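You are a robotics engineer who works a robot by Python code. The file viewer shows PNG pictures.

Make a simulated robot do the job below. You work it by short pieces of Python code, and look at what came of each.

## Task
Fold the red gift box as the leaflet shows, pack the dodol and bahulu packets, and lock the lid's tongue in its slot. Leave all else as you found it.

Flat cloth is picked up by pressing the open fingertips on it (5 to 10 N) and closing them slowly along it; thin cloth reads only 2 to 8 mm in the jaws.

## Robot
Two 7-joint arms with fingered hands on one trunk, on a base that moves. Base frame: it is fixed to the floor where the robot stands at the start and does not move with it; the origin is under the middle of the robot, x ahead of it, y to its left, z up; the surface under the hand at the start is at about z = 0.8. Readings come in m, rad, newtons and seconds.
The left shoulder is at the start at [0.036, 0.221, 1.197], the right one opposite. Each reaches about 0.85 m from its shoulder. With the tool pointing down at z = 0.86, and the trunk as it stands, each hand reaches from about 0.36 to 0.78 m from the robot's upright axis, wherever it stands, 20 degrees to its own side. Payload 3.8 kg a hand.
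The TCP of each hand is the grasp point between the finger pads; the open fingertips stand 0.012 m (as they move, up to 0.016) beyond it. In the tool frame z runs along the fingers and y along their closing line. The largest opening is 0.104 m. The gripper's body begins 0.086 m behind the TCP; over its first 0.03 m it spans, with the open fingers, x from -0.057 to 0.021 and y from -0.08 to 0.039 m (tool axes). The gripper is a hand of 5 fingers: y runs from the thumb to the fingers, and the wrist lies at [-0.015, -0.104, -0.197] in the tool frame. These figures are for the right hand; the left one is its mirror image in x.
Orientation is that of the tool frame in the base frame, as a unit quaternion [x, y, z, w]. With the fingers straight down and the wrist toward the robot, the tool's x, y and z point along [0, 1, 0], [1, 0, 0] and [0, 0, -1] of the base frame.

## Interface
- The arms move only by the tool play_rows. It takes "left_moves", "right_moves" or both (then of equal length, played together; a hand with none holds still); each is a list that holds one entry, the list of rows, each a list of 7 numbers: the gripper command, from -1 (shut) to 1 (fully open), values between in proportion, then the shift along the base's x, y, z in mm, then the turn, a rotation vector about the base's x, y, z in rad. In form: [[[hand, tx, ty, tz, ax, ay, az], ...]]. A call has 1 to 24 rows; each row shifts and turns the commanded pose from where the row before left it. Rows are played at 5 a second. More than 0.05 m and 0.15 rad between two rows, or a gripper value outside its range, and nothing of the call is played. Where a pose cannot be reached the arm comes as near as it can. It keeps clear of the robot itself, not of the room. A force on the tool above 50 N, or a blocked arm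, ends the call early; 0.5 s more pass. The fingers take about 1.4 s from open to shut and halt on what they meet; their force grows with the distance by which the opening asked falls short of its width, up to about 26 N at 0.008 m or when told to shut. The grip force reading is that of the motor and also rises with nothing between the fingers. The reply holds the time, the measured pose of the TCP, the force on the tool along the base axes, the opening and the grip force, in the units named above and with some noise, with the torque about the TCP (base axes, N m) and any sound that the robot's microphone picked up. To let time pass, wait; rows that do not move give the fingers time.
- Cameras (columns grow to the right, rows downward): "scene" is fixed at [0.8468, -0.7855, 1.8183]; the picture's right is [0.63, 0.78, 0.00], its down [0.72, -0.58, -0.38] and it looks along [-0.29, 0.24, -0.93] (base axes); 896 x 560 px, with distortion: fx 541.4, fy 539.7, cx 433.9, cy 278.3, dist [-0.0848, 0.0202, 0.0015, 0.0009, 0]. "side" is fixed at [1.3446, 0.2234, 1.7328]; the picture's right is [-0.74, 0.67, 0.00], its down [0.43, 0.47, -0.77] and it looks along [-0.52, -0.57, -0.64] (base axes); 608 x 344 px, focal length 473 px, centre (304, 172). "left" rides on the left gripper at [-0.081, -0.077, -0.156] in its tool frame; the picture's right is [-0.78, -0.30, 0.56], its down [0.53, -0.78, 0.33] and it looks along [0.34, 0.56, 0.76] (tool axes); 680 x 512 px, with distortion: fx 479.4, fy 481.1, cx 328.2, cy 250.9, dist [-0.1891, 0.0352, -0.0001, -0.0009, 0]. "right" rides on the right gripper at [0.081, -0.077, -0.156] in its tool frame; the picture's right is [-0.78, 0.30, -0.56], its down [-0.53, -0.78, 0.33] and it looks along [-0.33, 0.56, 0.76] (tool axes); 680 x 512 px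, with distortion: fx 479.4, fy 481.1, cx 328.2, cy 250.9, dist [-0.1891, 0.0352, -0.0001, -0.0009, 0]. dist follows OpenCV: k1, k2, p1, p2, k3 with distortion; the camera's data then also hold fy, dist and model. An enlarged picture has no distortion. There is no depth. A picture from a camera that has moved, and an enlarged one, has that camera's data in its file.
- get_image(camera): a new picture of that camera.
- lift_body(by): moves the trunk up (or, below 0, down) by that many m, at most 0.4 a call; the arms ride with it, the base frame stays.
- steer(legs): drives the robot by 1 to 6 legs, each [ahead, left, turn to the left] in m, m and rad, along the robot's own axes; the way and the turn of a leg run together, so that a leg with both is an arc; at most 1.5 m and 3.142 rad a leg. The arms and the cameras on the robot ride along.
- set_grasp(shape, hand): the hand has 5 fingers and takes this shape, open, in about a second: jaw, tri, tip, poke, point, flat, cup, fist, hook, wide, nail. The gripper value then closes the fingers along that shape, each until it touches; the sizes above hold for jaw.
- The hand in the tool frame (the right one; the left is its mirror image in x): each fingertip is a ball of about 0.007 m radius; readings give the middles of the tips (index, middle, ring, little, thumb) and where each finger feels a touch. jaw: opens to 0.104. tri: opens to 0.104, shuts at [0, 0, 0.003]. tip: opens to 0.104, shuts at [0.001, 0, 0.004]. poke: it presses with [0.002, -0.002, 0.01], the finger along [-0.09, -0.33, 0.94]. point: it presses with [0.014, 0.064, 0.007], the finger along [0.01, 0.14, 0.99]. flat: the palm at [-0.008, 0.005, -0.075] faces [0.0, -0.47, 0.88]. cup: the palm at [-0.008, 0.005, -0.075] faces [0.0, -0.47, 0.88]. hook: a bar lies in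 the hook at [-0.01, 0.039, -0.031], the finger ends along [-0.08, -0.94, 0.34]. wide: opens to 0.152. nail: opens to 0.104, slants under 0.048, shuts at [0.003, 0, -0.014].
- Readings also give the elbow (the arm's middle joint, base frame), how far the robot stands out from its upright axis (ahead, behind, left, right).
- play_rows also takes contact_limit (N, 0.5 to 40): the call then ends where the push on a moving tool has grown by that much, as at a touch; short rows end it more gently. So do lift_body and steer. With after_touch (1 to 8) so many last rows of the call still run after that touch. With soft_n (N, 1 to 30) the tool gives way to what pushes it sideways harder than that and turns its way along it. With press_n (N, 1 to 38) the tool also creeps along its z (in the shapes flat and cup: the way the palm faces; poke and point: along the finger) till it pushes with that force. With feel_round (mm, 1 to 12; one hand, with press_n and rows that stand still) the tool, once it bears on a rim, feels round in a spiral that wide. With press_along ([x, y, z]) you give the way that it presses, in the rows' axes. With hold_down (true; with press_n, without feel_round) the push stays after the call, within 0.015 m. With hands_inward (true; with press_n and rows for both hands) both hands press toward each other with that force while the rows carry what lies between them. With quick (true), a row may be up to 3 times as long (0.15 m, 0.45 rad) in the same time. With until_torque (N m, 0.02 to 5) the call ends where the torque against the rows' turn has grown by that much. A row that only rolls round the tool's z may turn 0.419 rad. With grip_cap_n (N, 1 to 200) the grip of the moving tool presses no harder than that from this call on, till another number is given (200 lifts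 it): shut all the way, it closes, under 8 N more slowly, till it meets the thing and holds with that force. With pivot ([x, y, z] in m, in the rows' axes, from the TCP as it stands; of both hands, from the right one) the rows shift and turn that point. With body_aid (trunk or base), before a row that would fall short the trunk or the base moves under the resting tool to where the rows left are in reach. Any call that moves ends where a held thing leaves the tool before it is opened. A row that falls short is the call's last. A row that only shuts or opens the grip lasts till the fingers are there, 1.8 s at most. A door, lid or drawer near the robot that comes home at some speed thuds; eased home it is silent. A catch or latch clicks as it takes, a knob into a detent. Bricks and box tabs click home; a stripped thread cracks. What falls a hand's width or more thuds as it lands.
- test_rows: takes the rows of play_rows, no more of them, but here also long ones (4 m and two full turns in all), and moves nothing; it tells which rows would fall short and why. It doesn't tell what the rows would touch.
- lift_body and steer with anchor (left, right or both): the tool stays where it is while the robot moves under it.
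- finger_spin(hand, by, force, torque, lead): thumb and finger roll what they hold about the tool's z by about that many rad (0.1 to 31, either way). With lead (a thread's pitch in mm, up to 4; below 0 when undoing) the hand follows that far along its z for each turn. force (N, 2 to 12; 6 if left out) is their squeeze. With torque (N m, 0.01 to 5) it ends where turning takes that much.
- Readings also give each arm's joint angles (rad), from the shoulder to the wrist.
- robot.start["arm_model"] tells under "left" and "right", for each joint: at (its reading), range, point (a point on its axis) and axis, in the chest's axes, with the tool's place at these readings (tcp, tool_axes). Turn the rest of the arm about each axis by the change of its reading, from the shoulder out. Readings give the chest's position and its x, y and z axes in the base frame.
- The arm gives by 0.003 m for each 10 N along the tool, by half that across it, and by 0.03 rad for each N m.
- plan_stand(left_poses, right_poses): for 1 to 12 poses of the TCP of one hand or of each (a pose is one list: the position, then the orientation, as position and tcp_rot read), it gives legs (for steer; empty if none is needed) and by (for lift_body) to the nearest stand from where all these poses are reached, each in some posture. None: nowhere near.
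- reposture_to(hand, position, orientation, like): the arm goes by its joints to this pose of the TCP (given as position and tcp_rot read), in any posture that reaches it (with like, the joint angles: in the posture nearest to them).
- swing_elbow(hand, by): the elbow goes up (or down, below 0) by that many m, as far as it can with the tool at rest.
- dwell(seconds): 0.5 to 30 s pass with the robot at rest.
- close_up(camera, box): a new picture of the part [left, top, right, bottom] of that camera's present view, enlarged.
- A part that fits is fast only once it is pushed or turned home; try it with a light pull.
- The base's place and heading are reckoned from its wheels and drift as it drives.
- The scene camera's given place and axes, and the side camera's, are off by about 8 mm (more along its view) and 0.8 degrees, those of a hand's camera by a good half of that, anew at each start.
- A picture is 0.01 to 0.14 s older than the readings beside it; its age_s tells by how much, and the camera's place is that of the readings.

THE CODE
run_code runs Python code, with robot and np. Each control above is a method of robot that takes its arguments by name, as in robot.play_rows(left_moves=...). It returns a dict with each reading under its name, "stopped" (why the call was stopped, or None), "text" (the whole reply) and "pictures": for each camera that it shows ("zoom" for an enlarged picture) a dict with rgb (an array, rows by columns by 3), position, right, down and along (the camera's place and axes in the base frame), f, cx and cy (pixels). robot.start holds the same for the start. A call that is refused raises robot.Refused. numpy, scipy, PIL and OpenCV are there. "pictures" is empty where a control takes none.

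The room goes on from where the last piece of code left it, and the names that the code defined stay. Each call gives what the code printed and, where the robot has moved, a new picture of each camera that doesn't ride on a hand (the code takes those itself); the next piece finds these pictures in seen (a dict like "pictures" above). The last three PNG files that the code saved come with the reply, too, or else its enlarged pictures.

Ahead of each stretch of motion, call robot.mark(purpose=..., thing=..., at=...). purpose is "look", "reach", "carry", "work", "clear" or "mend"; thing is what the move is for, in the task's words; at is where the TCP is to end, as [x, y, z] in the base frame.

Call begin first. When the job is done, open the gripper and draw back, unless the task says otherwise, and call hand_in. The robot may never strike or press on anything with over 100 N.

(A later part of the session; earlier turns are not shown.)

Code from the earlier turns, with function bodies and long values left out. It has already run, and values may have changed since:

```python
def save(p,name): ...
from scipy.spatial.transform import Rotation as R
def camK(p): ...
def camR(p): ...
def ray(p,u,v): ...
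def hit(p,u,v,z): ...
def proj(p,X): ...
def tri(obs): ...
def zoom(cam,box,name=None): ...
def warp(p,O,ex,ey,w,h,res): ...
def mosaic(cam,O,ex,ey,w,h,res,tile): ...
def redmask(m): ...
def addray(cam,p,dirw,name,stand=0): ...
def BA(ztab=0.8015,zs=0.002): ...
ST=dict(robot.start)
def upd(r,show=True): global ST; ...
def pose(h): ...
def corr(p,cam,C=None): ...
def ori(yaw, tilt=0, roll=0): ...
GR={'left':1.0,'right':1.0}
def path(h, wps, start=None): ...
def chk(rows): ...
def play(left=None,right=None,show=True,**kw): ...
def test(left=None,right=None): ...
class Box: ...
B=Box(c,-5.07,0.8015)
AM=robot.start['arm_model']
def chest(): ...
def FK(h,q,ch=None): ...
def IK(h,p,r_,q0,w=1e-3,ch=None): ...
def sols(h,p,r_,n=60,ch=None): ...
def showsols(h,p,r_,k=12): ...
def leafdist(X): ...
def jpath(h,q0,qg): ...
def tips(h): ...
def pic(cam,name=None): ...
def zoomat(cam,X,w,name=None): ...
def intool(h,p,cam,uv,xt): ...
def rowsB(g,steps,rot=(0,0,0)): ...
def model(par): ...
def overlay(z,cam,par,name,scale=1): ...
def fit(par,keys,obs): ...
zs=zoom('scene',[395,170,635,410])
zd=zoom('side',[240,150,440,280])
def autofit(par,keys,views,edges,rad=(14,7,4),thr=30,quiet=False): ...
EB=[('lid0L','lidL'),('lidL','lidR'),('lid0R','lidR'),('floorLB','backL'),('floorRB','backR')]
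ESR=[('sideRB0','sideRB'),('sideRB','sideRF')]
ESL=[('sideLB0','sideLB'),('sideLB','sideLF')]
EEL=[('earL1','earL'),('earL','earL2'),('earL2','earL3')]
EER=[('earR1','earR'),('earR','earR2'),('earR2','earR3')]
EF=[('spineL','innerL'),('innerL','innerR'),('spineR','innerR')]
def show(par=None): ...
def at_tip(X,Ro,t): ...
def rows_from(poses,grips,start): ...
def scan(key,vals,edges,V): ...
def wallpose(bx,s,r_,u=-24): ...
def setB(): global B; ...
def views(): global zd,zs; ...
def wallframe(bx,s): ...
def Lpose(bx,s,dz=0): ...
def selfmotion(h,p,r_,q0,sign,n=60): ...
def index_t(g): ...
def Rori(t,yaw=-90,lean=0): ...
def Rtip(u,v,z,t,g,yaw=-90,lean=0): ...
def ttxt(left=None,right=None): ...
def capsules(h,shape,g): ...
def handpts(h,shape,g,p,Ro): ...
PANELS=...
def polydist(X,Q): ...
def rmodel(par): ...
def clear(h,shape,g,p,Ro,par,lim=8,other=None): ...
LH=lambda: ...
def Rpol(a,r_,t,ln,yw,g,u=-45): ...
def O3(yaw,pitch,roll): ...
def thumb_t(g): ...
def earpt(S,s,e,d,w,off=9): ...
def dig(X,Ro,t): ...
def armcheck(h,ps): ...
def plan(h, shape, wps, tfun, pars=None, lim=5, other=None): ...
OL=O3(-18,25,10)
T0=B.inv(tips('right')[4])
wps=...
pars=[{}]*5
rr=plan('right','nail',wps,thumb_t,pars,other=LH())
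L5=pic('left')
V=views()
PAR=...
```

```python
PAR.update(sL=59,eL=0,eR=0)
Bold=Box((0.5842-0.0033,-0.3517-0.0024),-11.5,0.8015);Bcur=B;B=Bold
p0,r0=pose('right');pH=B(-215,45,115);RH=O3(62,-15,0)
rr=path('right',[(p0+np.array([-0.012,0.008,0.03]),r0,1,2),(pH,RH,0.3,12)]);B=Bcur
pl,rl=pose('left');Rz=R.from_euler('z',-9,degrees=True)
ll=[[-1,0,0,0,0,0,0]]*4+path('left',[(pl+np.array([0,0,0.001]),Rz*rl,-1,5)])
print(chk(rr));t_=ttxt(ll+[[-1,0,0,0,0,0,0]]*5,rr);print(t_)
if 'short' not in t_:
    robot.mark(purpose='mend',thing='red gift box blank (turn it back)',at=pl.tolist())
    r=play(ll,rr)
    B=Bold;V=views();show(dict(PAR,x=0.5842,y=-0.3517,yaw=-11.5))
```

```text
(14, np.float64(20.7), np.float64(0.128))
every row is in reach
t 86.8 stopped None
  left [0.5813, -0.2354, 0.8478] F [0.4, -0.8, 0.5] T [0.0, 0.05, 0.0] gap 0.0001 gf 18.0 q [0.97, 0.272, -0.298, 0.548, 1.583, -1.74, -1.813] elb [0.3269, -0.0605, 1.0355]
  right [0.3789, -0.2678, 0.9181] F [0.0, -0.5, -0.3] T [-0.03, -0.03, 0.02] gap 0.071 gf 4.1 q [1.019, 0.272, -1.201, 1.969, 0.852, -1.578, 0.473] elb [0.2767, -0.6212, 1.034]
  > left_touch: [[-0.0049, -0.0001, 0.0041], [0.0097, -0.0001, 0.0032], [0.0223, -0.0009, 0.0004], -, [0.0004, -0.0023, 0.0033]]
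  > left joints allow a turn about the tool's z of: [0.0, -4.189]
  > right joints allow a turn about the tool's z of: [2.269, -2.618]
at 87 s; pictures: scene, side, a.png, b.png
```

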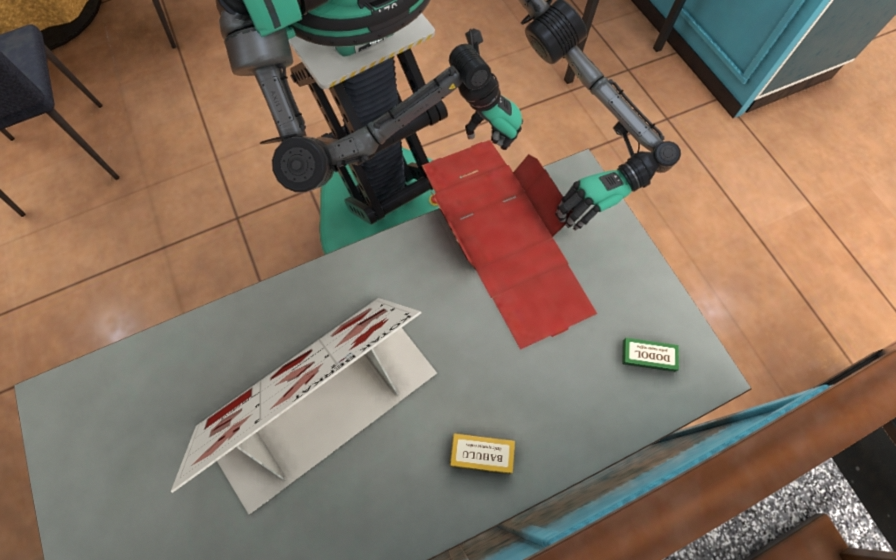

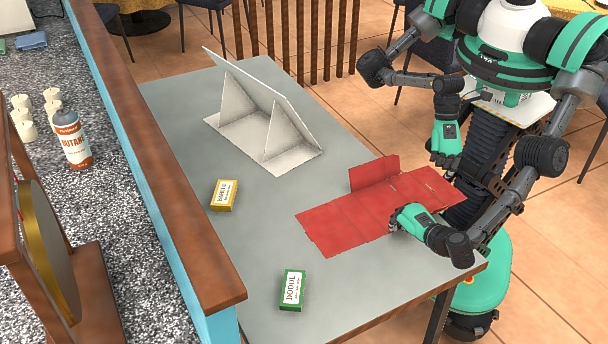

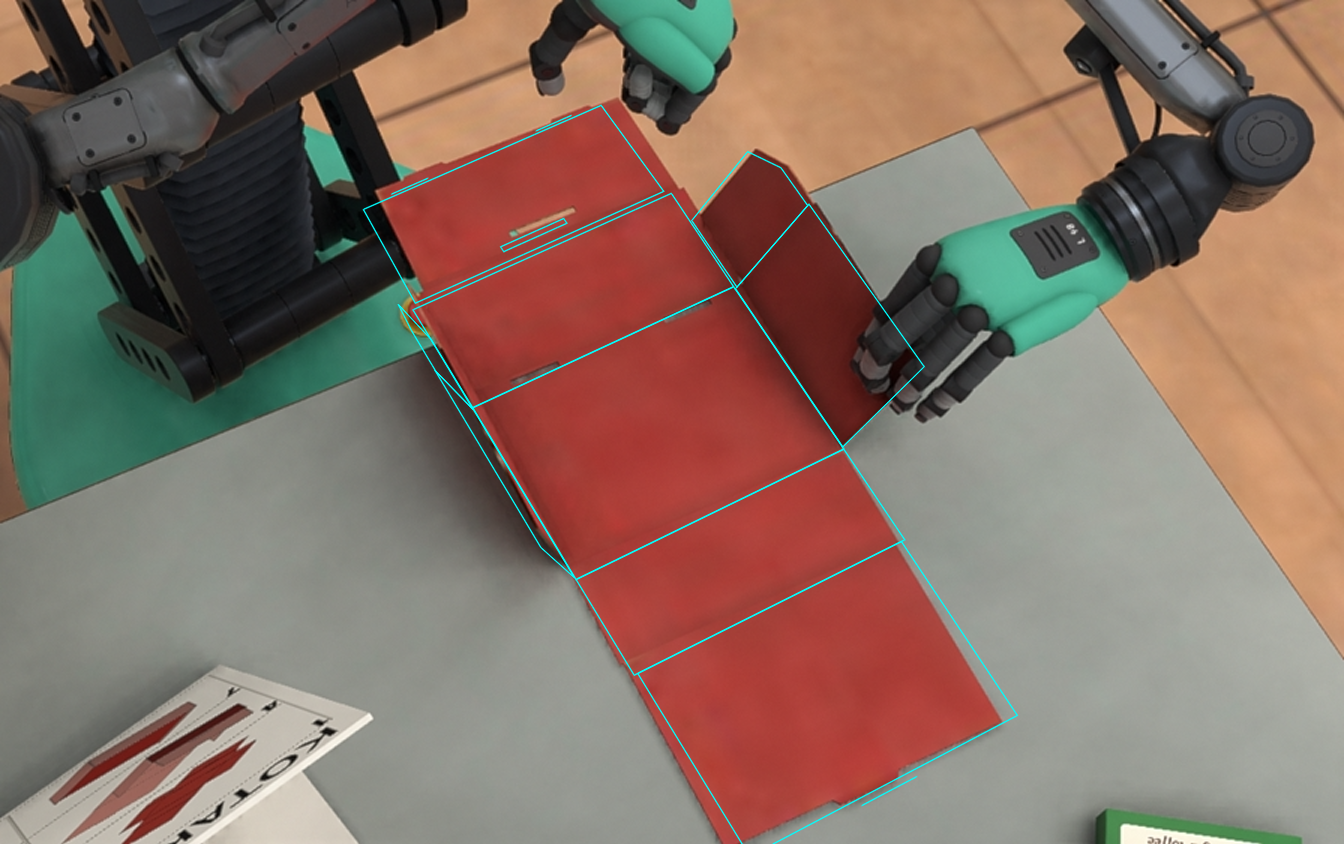

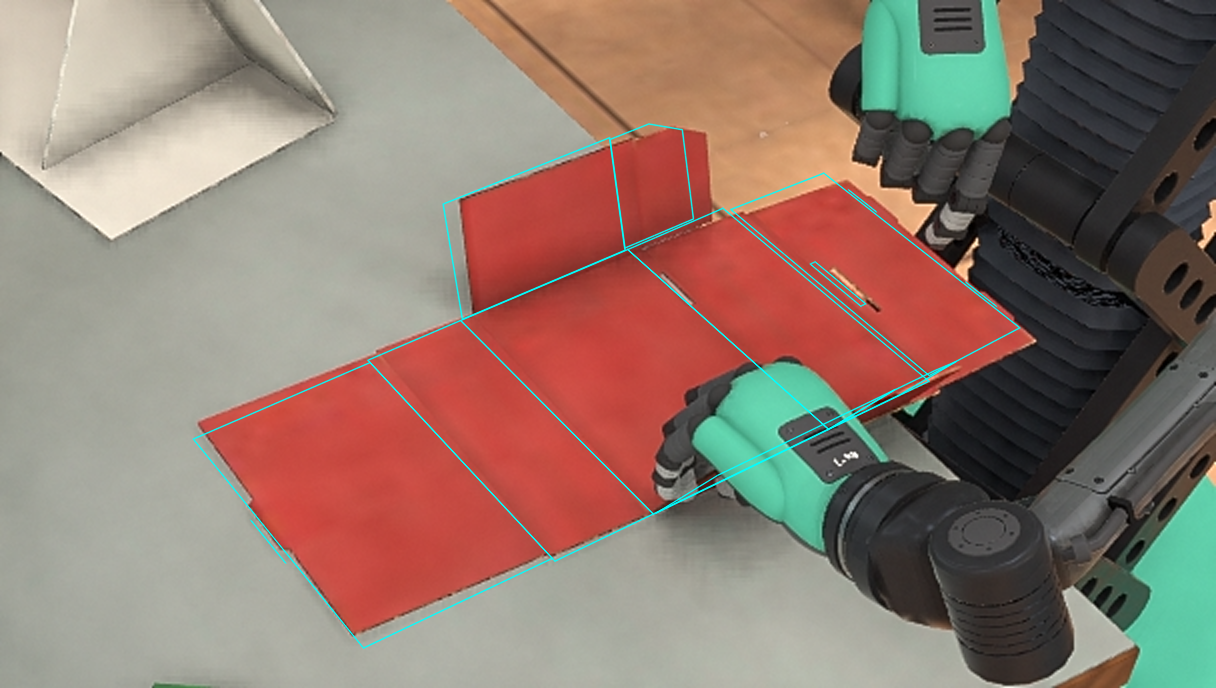

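```python
PAR=dict(x=0.58,y=-0.351,yaw=-14,sL=59,sR=72,eL=0,eR=0)
PAR=fit(PAR,['x','y','yaw'],[(zs,'scene','lidL',1001/1.5,721/1.5),(zs,'scene','innerL',618/1.5,98/1.5),(zs,'scene','innerR',377/1.5,189/1.5),(zd,'side','lidR',99,211.5)])
setB();V=views();PAR=autofit(PAR,['x','y','yaw'],V,EB+EF);PAR=autofit(PAR,['sR','eR'],V,ESR+EER);PAR=autofit(PAR,['sL','eL'],V,ESL+EEL);setB();eu,ev=B.ax()
def jaw_y(g): return np.interp(g,[-1,1],[0.007,0.059])
def jaw_f(g): return np.array([0,jaw_y(g),0.004])
FL=(-21,45)
wps=[((-22,82,55),O3(-90,14,0),-0.2,3),((-21,58,33),O3(-90,-10,0),0.6,4),((FL[0],FL[1],13),O3(-90,-26,0),0.8,3)]
ll=plan('left','jaw',wps,jaw_f,lim=6,other=('right','nail',0.3,*pose('right')))
for p_,g in((-26,0.8),(-32,0.6),(-38,0.35),(-40,0.3)):
    Ro=O3(-90,p_,0);pp=at_tip(B(*FL,7.5),Ro,jaw_f(g));print(p_,g,B.inv(pp+Ro.apply([0,-jaw_y(g)-0.001,0.002])).round(0),[ (s,clear('left','jaw',g,pp,Ro,dict(PAR,sL=s),3).replace('table','T')) for s in (62,75,90)],armcheck('left',[(pp,Ro)]))
```

```text
{'x': 0.5796, 'y': -0.351, 'yaw': -14.3, 'sL': 59, 'sR': 72, 'eL': 0, 'eR': 0} res [0.5 1.  0.8 0.5]
{'x': 0.5796, 'y': -0.3516, 'yaw': -14.3, 'sL': 59.0, 'sR': 72.0, 'eL': 0.0, 'eR': 0.0} n 186 med 0.31
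{'x': 0.5796, 'y': -0.3516, 'yaw': -14.3, 'sL': 59.0, 'sR': 72.1, 'eL': 0.0, 'eR': 0.4} n 91 med 0.32
{'x': 0.5796, 'y': -0.3516, 'yaw': -14.3, 'sL': 60.7, 'sR': 72.1, 'eL': 2.2, 'eR': 0.4} n 64 med 0.16
 row 1 thb0-sideL:2
 row 2 thb0-sideL:6
 row 10 thb0-sideL:2
(10, np.float64(6.0), np.float64(0.109)) every row is in reach
-26 0.8 [-21. 142.  57.] [(62, 'thb0-sideL:1 thb1-sideL:2 ring0-back:2 idx0-T:2 mid0-T:1'), (75, 'ring0-back:2 idx0-T:2 mid0-T:1'), (90, 'ring0-back:2 idx0-T:2 mid0-T:1')] ([(0.37, np.float64(0.0))], array([ 0.98,  0.28, -0.81,  1.18,  0.94, -1.64, -1.13]))
-32 0.6 [-21. 127.  61.] [(62, 'thb0-sideL:-6 ring0-back:2 idx0-T:2 mid0-T:1'), (75, 'thb0-sideL:1 thb1-sideL:-0 ring0-back:2 idx0-T:2 mid0-T:1'), (90, 'ring0-back:2 idx0-T:2 mid0-T:1')] ([(0.34, np.float64(0.0))], array([ 1.01,  0.24, -0.88,  1.17,  0.87, -1.66, -1.07]))
-38 0.35 [-21. 111.  62.] [(62, 'thb0-sideL:3 ring0-back:2 idx0-T:2 mid0-T:1'), (75, 'thb0-sideL:-6 ring0-back:2 idx0-T:2 mid0-T:1'), (90, 'thb0-sideL:1 thb1-sideL:-1 ring0-back:2 idx0-T:2 mid0-T:1')] ([(0.32, np.float64(0.0))], array([ 1.04,  0.19, -0.95,  1.14,  0.8 , -1.69, -1.03]))
-40 0.3 [-21. 107.  62.] [(62, 'ring0-back:2 idx0-T:2 mid0-T:1'), (75, 'thb0-sideL:-8 ring0-back:2 idx0-T:2 mid0-T:1'), (90, 'thb0-sideL:-2 thb1-sideL:-4 ring0-back:2 idx0-T:2 mid0-T:1')] ([(0.31, np.float64(0.0))], array([ 1.05,  0.17, -0.97,  1.12,  0.78, -1.7 , -1.01]))
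at 87 s; pictures: scene, side, 334_zoom.png, 336_zoom.png
```

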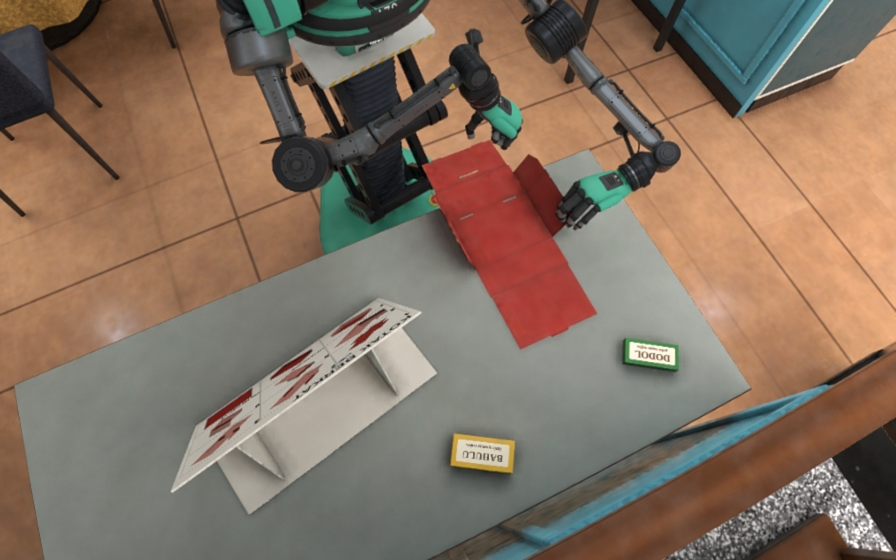

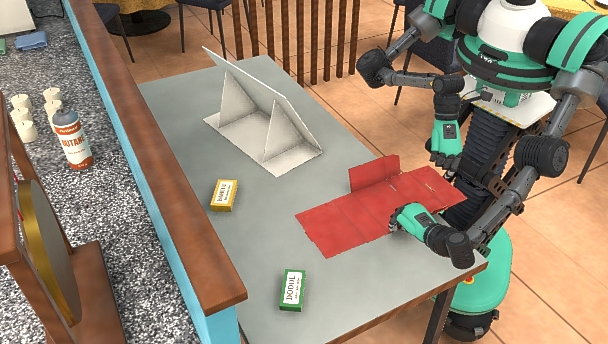

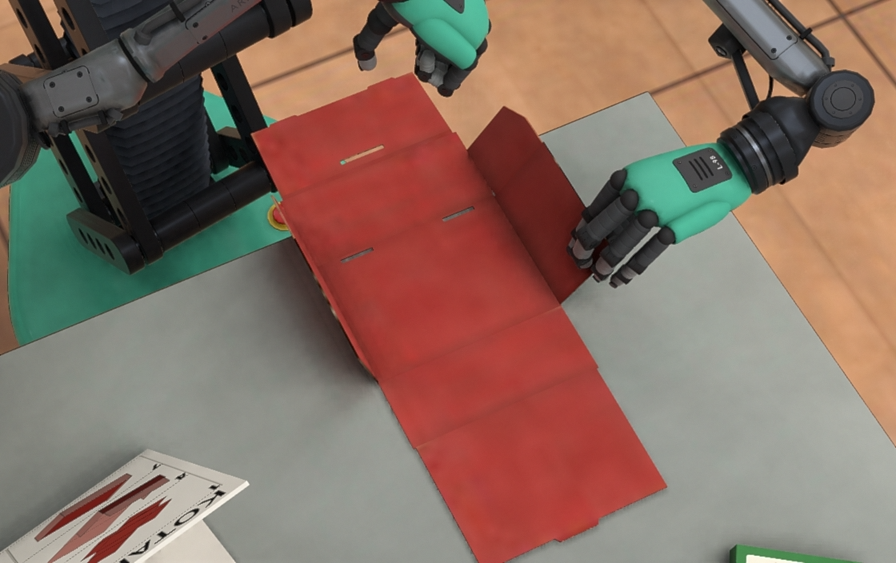

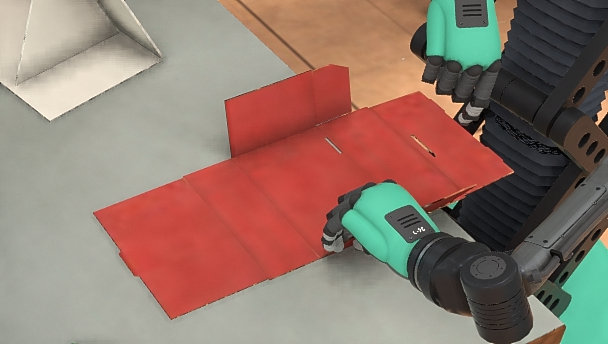

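```python
robot.mark(purpose='work',thing='floor of the red gift box (hold it down)',at=B(-21,92,33).tolist())
GR['left']=-0.75
wps=[((-22,78,52),O3(-90,12,0),-0.05,3),((-21,56,30),O3(-90,-10,0),0.7,4),((FL[0],FL[1],12),O3(-90,-25,0),0.85,3)]
ll=[[-0.75,0,0,0,0,0,0]]+path('left',[(at_tip(B(*X),Ro,jaw_f(g)),Ro,g,n) for X,Ro,g,n in wps])
r=play(ll,show=False,grip_cap_n=200);print(r['stopped'],[B.inv(x).round(1) for x in tips('left')])
r=play([[0.85,0,0,-2,0,0,0]]+[[0.85,0,0,0,0,0,0]]*4,press_n=14,press_along=[0,0,-1],hold_down=True);print([B.inv(x).round(1) for x in tips('left')],ST['left_fingertips'])
V=views();PAR=autofit(PAR,['x','y','yaw'],V,EB+EF);PAR=autofit(PAR,['sR','eR'],V,ESR+EER);PAR=autofit(PAR,['sL','eL'],V,ESL+EEL);setB();show()
L5=pic('left');overlay(L5,'left',PAR,'c.png',1.3)
```

```text
None [array([-27.4,  48.5,  14.5]), array([-10.7,  47.8,  13.7]), array([ 4.7, 47.2, 17.3]), array([21.4, 41.2, 33. ]), array([-21.2, 143.9,  59.6])]
t 91.8 stopped None
  left [0.5802, -0.2592, 0.8348] F [-0.4, 0.6, 12.5] T [-0.57, 0.11, -0.04] gap 0.0929 gf 0.1 q [0.962, 0.271, -0.764, 1.162, 0.935, -1.632, -1.171] elb [0.3214, -0.0711, 1.0283]
  right [0.3777, -0.2679, 0.918] F [-0.1, -0.2, -0.3] T [-0.04, -0.01, -0.03] gap 0.0708 gf 10.6 q [1.018, 0.272, -1.201, 1.967, 0.852, -1.576, 0.473] elb [0.2767, -0.6212, 1.034]
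  > left_mean force: [-0.52, 0.53, 11.51]
  > left_still pressing with: 14
  > left_touch: [[-0.0101, 0.0591, 0.0084], [0.0084, 0.0543, 0.0122], -, -, -]
  > right_mean force: [-0.13, -0.22, 0.03]
  > left joints allow a turn about the tool's z of: [0.698, -1.047]
[array([-25.7,  45. ,   7.5]), array([-8.5, 46. ,  8. ]), array([ 8.5, 41.9, 10.8]), array([22.8, 39.4, 28. ]), array([-19.1, 145. ,  54.5])] [[-0.0061, 0.0542, 0.0043], [0.0111, 0.0531, 0.0043], [0.0282, 0.0557, 0.0002], [0.0425, 0.051, -0.0165], [0.0004, -0.0562, 0.0016]]
{'x': 0.5796, 'y': -0.3518, 'yaw': -14.4, 'sL': 60.7, 'sR': 72.1, 'eL': 2.2, 'eR': 0.4} n 173 med 0.42
{'x': 0.5796, 'y': -0.3518, 'yaw': -14.4, 'sL': 60.7, 'sR': 71.7, 'eL': 2.2, 'eR': 7.7} n 79 med 0.55
{'x': 0.5796, 'y': -0.3518, 'yaw': -14.4, 'sL': 54.6, 'sR': 71.7, 'eL': 0.2, 'eR': 7.7} n 62 med 0.28
at 92 s; pictures: scene, side, a.png, b.png, c.png
```

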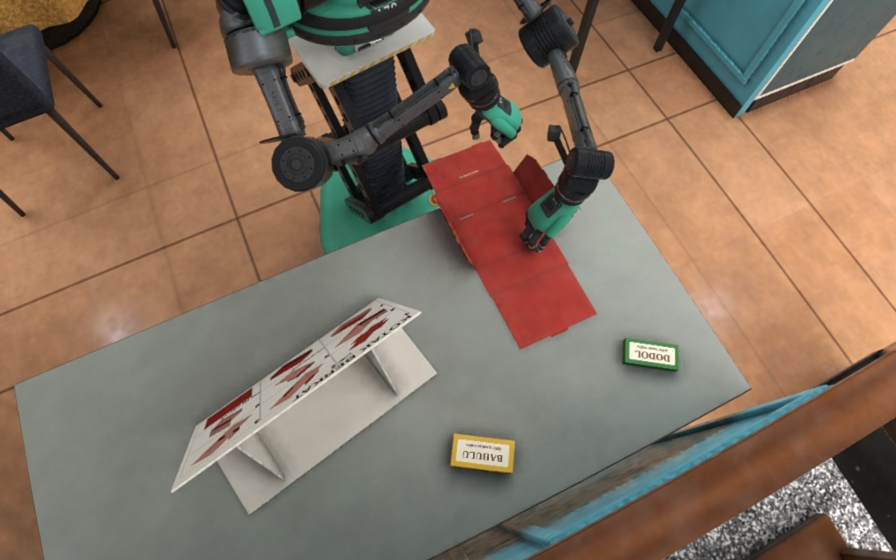

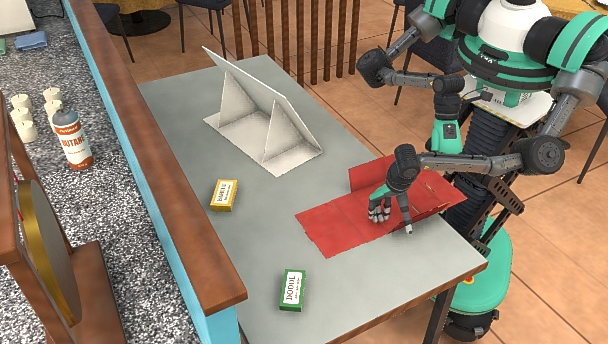

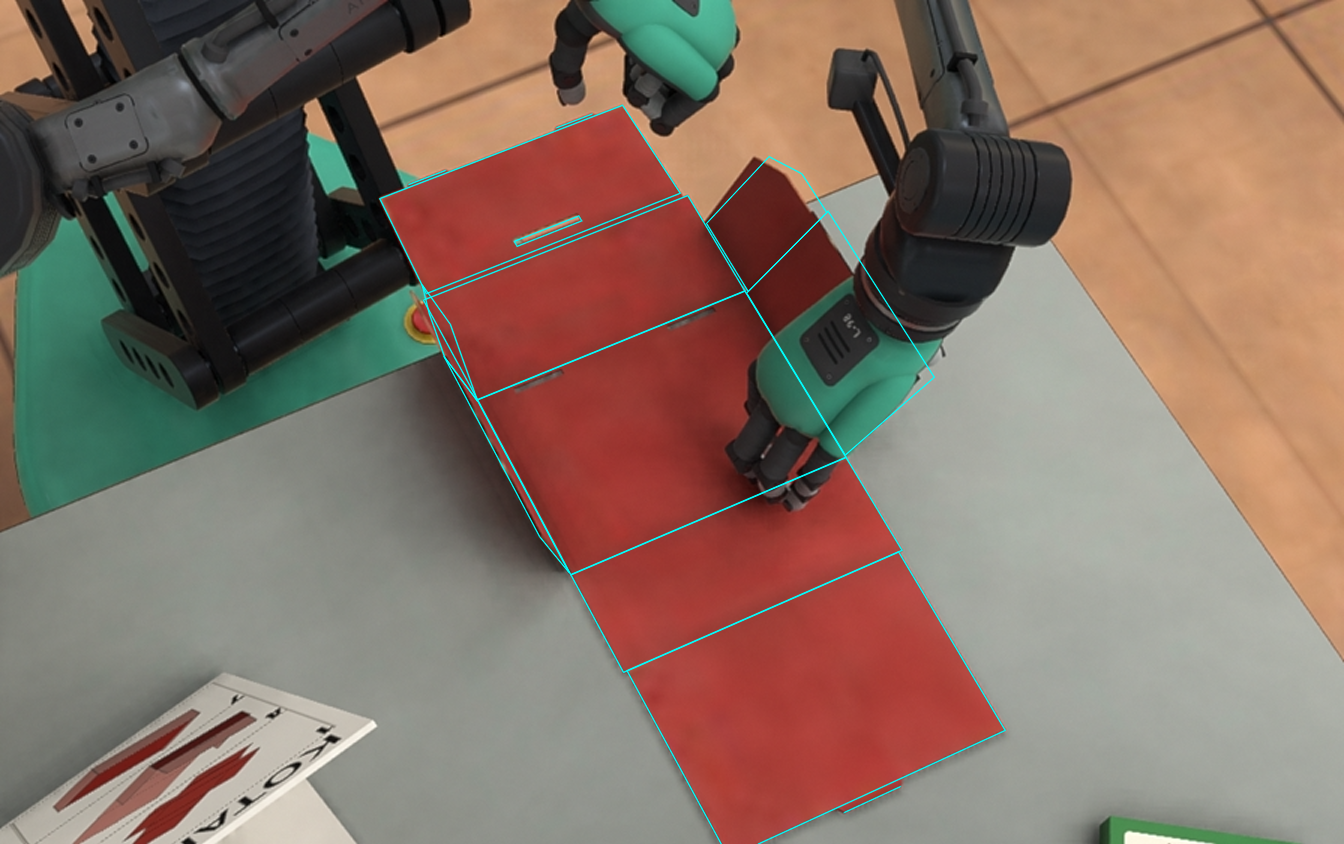

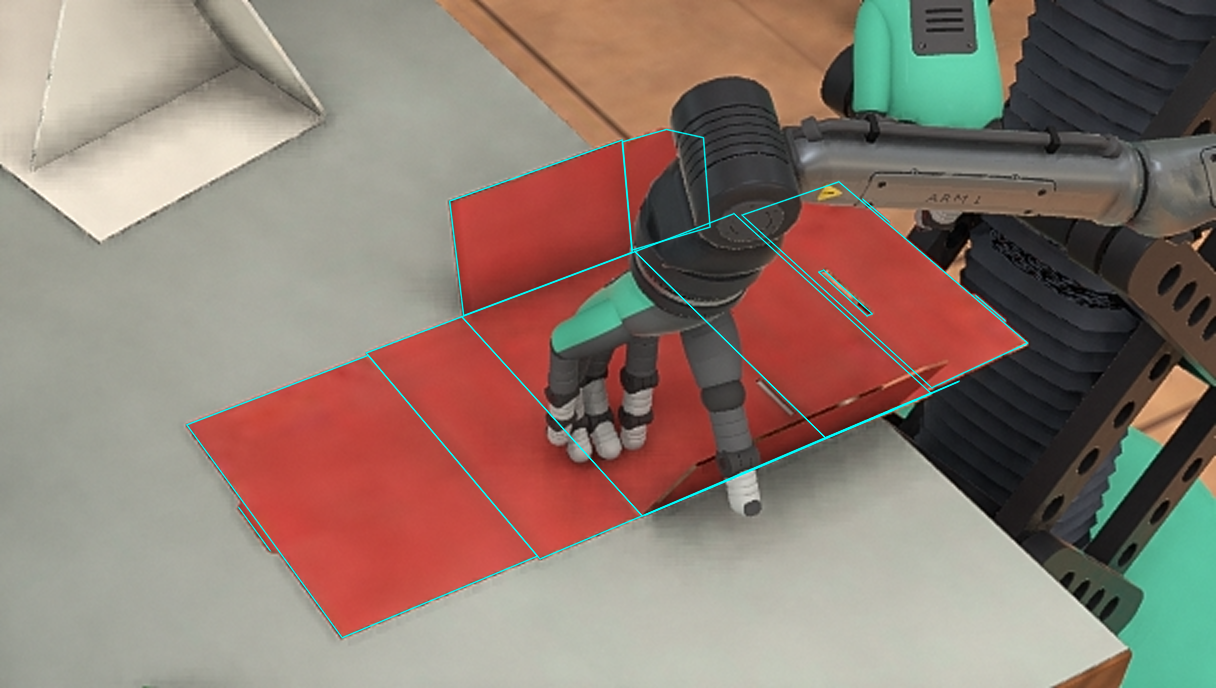

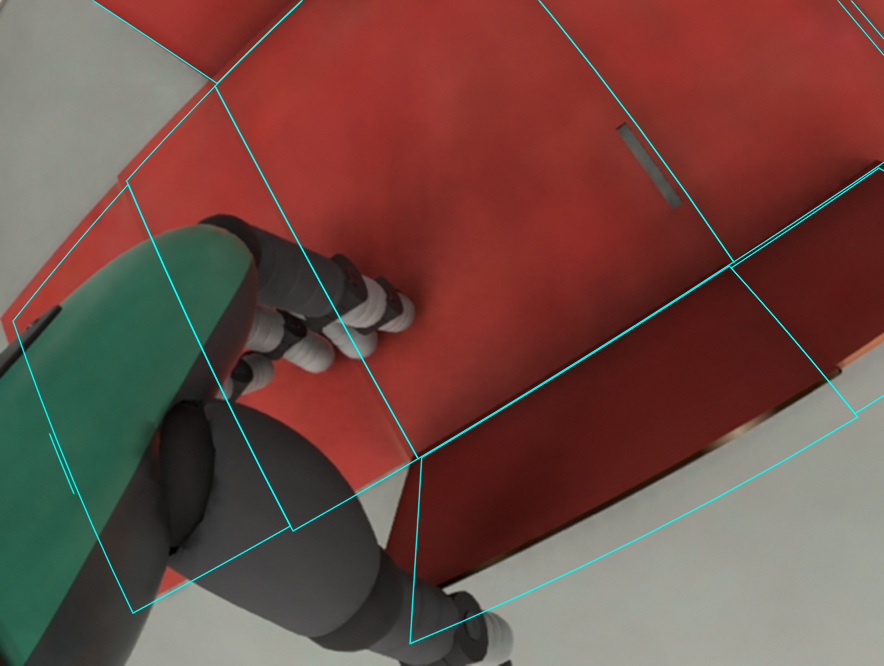

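```python
PAR['eR']=0;PAR['sL']=69;PAR=autofit(PAR,['sL','eL'],V+[(L5,'left')],ESL+EEL,rad=(8,4));eu,ev=B.ax()
print(ST['right_fingertips'])
LH=lambda:('left','jaw',GR['left'],*pose('left'))
s=PAR['sL'];g=0.08
O1=O3(70,-22,0);O2=O3(50,-15,0);O4=O3(35,-10,0)
wps=[((-205,112,82),O3(68,-20,0),0.15,3),((-190,134,55),O1,g,2),(earpt('L',s,0,56,42,15),O1,g,1)];pars=[{}]*3
for e,off,Ro in((20,9,O1),(42,9,O3(66,-20,0)),(64,9,O3(60,-18,0)),(84,9,O3(53,-15,0)),(100,9,O3(46,-12,0)),(112,9,O3(40,-10,0))):
    wps.append((earpt('L',s,e,56,40,off),Ro,g,1));pars.append(dict(eL=e))
rr=plan('right','nail',wps,index_t,pars,other=LH())
q=ST['right_joint angles'];pL=FK('left',ST['left_joint angles'])[2]
for X,Ro,g_,n in wps:
    p_=at_tip(B(*X),Ro,index_t(g_));q,e=IK('right',p_,Ro,q);pts=FK('right',q)[2]
    fa=pL[3]+np.linspace(0,1,20)[:,None]*(pL[5]-pL[3]);Y=handpts('right','nail',g_,p_,Ro)
    print(round(1000*(np.linalg.norm(Y[0][:,None]-fa[None],axis=2).min(1)-Y[1]/1000).min()-35),end=' ')
```

```text
{'x': 0.5796, 'y': -0.3518, 'yaw': -14.4, 'sL': 65.4, 'sR': 71.7, 'eL': 2.2, 'eR': 0.0} n 55 med 0.19
[[0.0012, 0.0252, 0.0032], [-0.0099, -0.0035, -0.0589], [-0.0251, -0.0044, -0.0643], [-0.0377, -0.0048, -0.0694], [0.0009, -0.0259, 0.0008]]
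 row 6 mid1-earL:-3 mid2-earL:-1 ring1-earL:1 ring2-earL:0 palm-other:2 wrist-other:-6
 row 7 idx0-earL:1 mid1-earL:-3 mid2-earL:-3 palm-other:1 wrist-other:-1
 row 8 idx0-earL:1 idx1-earL:4 mid1-earL:0 mid2-earL:-0
 row 9 idx0-earL:-1 idx1-earL:-3 mid1-earL:3 mid2-earL:2
 row 10 idx0-earL:-6 idx1-earL:-8 mid1-earL:4 mid2-earL:3
 row 11 idx0-earL:-7 idx1-earL:-8 mid2-earL:5
 row 12 idx0-earL:-6 idx1-earL:-7
(12, np.float64(26.3), np.float64(0.133)) every row is in reach
30 4 6 19 35 47 50 44 35
at 92 s; pictures: scene, side
```

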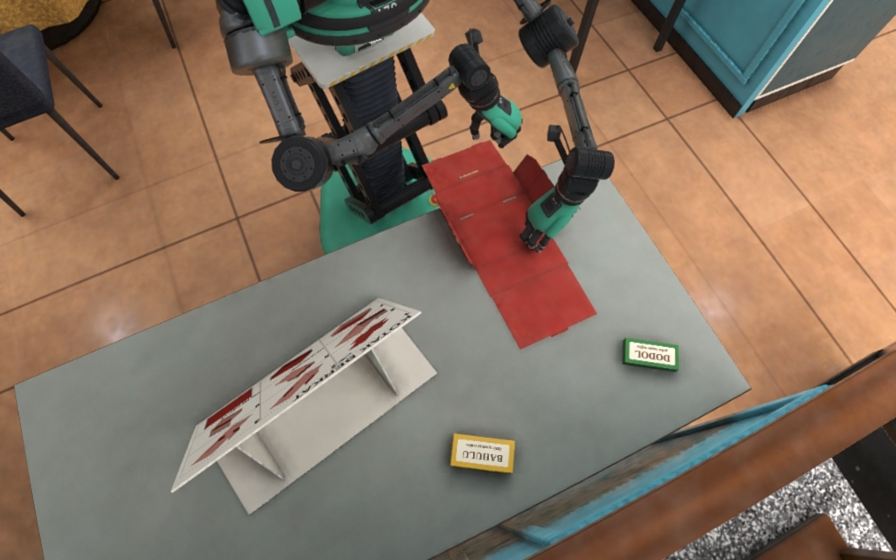

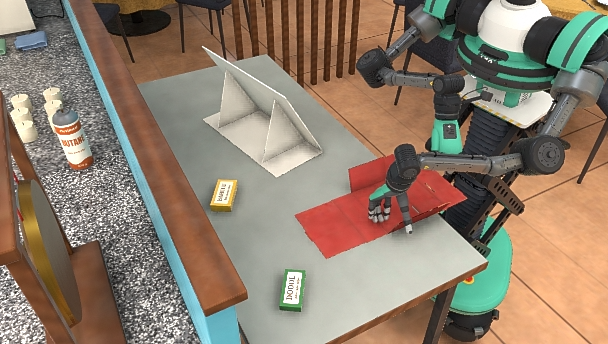

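```python
def armpts(h,q):
    pts=FK(h,q)[2];return np.vstack([pts[3]+np.linspace(0,1,16)[:,None]*(pts[5]-pts[3])]),np.concatenate([[48,45,40],np.full(10,30),[36,40,40]])
def score(h,shape,g,ps,pars,tipname,other,oq,q0):
    Y,r2,_=handpts(*other);A,ra=armpts(other[0],oq);Y=np.vstack([Y,A]);r2=np.concatenate([r2,ra])
    q=q0;lo,hi=np.array(AM[h]['range']).T;mo=99;mp=99;mt=99;mj=9
    for (p_,Ro),par in zip(ps,pars):
        X,rs,ns=handpts(h,shape,g,p_,Ro);N=rmodel(dict(PAR,**par))
        q,e=IK(h,p_,Ro,q);mj=min(mj,np.minimum(q-lo,hi-q).min()-100*e);A,ra=armpts(h,q)
        mo=min(mo,(np.linalg.norm(np.vstack([X,A])[:,None]-Y[None],axis=2)*1000-r2[None]-np.concatenate([rs,ra])[:,None]).min())
        d=np.min([polydist(X,np.array([N[a] for a in v])) for v in PANELS.values()],0)*1000-rs-0.75
        tip=np.isin(ns,tipname);mp=min(mp,d[~tip].min());mt=min(mt,d[tip].min())
    return mo,mp,mt,mj
res_=[]
s=65.4
for dg,t,g,tn in(('thb',thumb_t(1),1,['thb0','thb1']),('thb',thumb_t(0.08),0.08,['thb0','thb1']),('idx',index_t(1),1,['idx0','idx1'])):
  for yw in (-45,-25,-5,15,35,55,75):
    for pt in (-15,5,25,45):
      for ro in (-10,10,30):
        Ro=O3(yw,pt,ro);es=(0,55,108)
        ps=[dig(earpt('L',s,e,60,40,9),Ro,t) for e in es]
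        sc=score('right','nail',g,ps,[dict(eL=e) for e in es],tn,LH(),ST['left_joint angles'],ST['right_joint angles'])
        res_.append((dg,g,yw,pt,ro,*np.round(sc,2)))
good=[r_ for r_ in res_ if r_[5]>15 and r_[6]>3 and r_[8]>0.1]
for r_ in sorted(good,key=lambda a:-(a[7]*6+min(a[5],40)))[:20]: print(r_[:5],[float(a) for a in r_[5:]])
```

```text
('idx', 1, 55, 5, -10) [51.0, 18.79, -2.31, 0.44]
('idx', 1, -25, 45, 30) [61.32, 11.07, -2.69, 0.11]
('thb', 0.08, -5, 45, 10) [20.37, 18.51, 0.21, 0.29]
('idx', 1, 75, 5, -10) [47.91, 18.07, -3.27, 0.48]
('idx', 1, 35, 5, -10) [28.28, 19.73, -1.45, 0.37]
('thb', 0.08, -25, 45, 30) [17.66, 18.29, 0.21, 0.26]
('idx', 1, 55, -15, -10) [18.17, 19.49, -0.33, 0.4]
('thb', 0.08, -5, 45, 30) [24.75, 16.89, -1.51, 0.46]
('idx', 1, 35, 5, 10) [54.05, 17.32, -4.59, 0.43]
('thb', 0.08, 15, 45, -10) [16.08, 18.24, -0.9, 0.28]
('idx', 1, 55, 5, 10) [53.54, 16.61, -5.2, 0.48]
('idx', 1, -5, 25, 30) [45.3, 13.14, -5.29, 0.47]
('idx', 1, 15, 5, 30) [60.67, 16.93, -5.55, 0.4]
('idx', 1, 35, 5, 30) [66.43, 16.28, -5.88, 0.43]
('idx', 1, 55, -15, 10) [24.17, 14.26, -3.42, 0.54]
('idx', 1, 75, 5, 10) [37.3, 15.63, -5.72, 0.64]
('idx', 1, 55, 5, 30) [46.11, 14.28, -6.69, 0.6]
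('idx', 1, 15, -15, 30) [38.12, 13.69, -7.1, 0.49]
('thb', 0.08, 15, 45, 10) [17.92, 16.89, -3.97, 0.48]
('idx', 1, 35, -15, 10) [19.83, 14.05, -4.3, 0.44]
at 92 s; pictures: none, as the robot has not moved
```

```python
OI=O3(50,0,-10);GR['right']=0.3
wps=[((-208,112,78),O3(56,-7,-6),1,3),((-192,136,56),OI,1,2),(earpt('L',s,0,60,40,16),OI,1,2)]
rr=plan('right','nail',wps,index_t,other=LH())
robot.mark(purpose='work',thing='left ear of the red gift box',at=at_tip(B(*earpt('L',s,110,60,40)),OI,index_t(1)).tolist())
r=play(right=rr);print(ST['right_fingertips'],B.inv(tips('right')[0]))
R2=pic('right');overlay(R2,'right',PAR,'c.png',1.3)
```

```text
(7, np.float64(22.5), np.float64(0.086)) every row is in reach
t 94.3 stopped None
  left [0.58, -0.2594, 0.8356] F [-0.5, 4.4, 16.0] T [-0.62, 0.12, -0.09] gap 0.094 gf 0.0 q [0.962, 0.272, -0.763, 1.164, 0.935, -1.635, -1.171] elb [0.3235, -0.0711, 1.0293]
  right [0.4026, -0.2207, 0.8513] F [-0.3, 0.8, 0.3] T [0.0, 0.01, -0.01] gap 0.0979 gf 0.0 q [0.955, 0.175, -1.452, 1.883, 0.307, -1.442, 0.812] elb [0.2658, -0.5905, 1.0129]
  > left_still pressing with: 14
  > left_touch: [-, [0.0084, 0.0548, 0.012], -, -, -]
  > right joints allow a turn about the tool's z of: [0.873, -1.92]
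[[-0.0009, 0.0579, 0.0022], [-0.0096, -0.0039, -0.0466], [-0.0249, -0.0071, -0.0556], [-0.0361, -0.0084, -0.0622], [-0.0002, -0.06, 0.0011]] [-163.48930907  130.06192485   47.55717541]
at 94 s; pictures: scene, side, c.png
```

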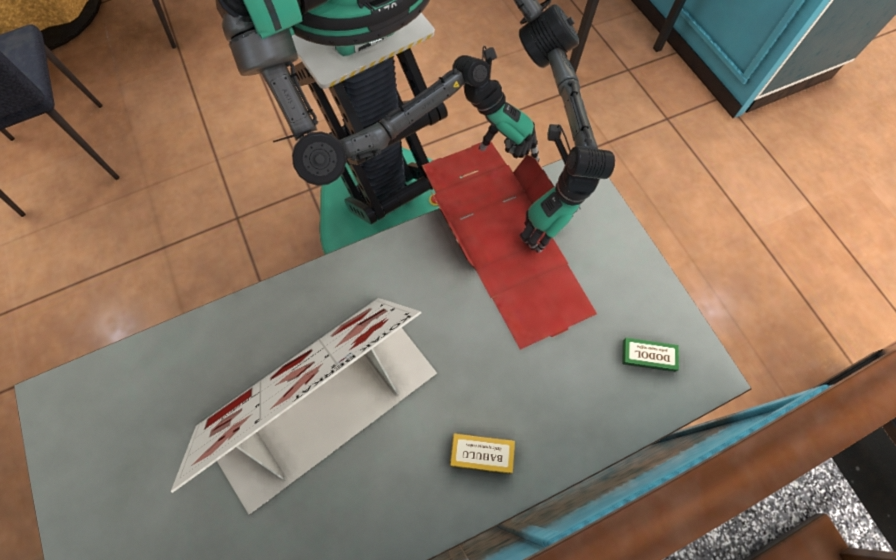

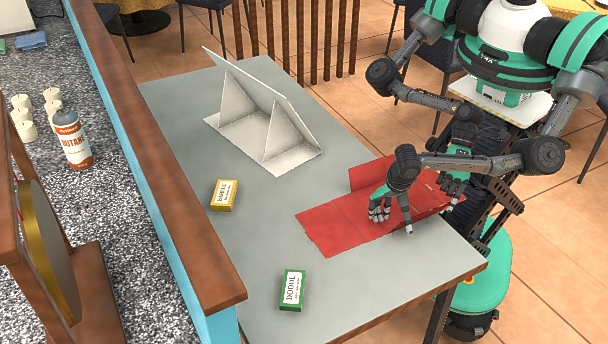

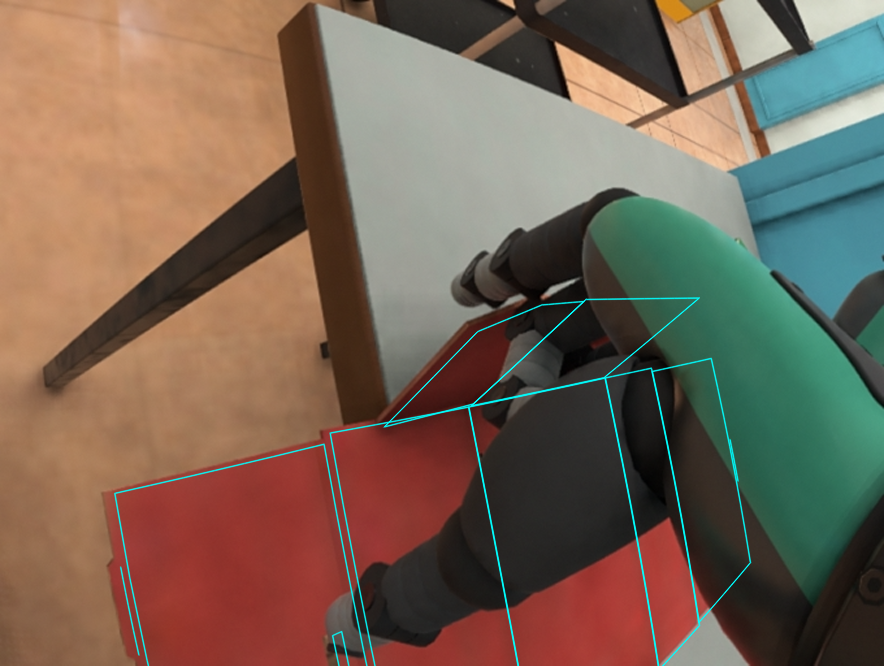

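```python
wps=[];pars=[]
for e in(14,30,46,62,78,92,104,112):
    wps.append((earpt('L',s,e,60,40,9.5),OI,1,1));pars.append(dict(eL=e))
rr=plan('right','nail',wps,index_t,pars,lim=-3,other=LH())
r=play(right=rr);print(B.inv(tips('right')[0]))
V=views();PAR=autofit(PAR,['x','y','yaw'],V,EB+EF);setB();show(dict(PAR,eL=112))
L5=pic('left');overlay(L5,'left',dict(PAR,eL=112),'c.png',1.3)
```

```text
(8, np.float64(16.9), np.float64(0.009)) every row is in reach
t 96.4 stopped None
  left [0.5807, -0.2571, 0.8361] F [-0.5, 4.7, 13.6] T [-0.52, 0.06, 0.0] gap 0.0944 gf 0.1 q [0.962, 0.274, -0.763, 1.166, 0.934, -1.635, -1.171] elb [0.3221, -0.0683, 1.0301]
  right [0.4337, -0.2802, 0.8755] F [0.1, 0.5, -0.3] T [0.0, 0.04, 0.02] gap 0.0921 gf 0.1 q [0.995, 0.354, -1.361, 1.983, 0.417, -1.403, 0.726] elb [0.2629, -0.644, 1.0273]
  > left_still pressing with: 14
  > left_touch: [-, [0.0087, 0.0582, 0.0107], -, -, -]
  > right_touch: [[-0.0046, 0.0525, 0.0035], -, -, -, -]
  > right joints allow a turn about the tool's z of: [1.047, -2.269]
[-118.16619462   79.76719561   71.75261309]
{'x': 0.5799, 'y': -0.3534, 'yaw': -14.0, 'sL': 65.4, 'sR': 71.7, 'eL': 2.2, 'eR': 0.0} n 155 med 0.4
at 99 s; pictures: scene, side, a.png, b.png, c.png
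```

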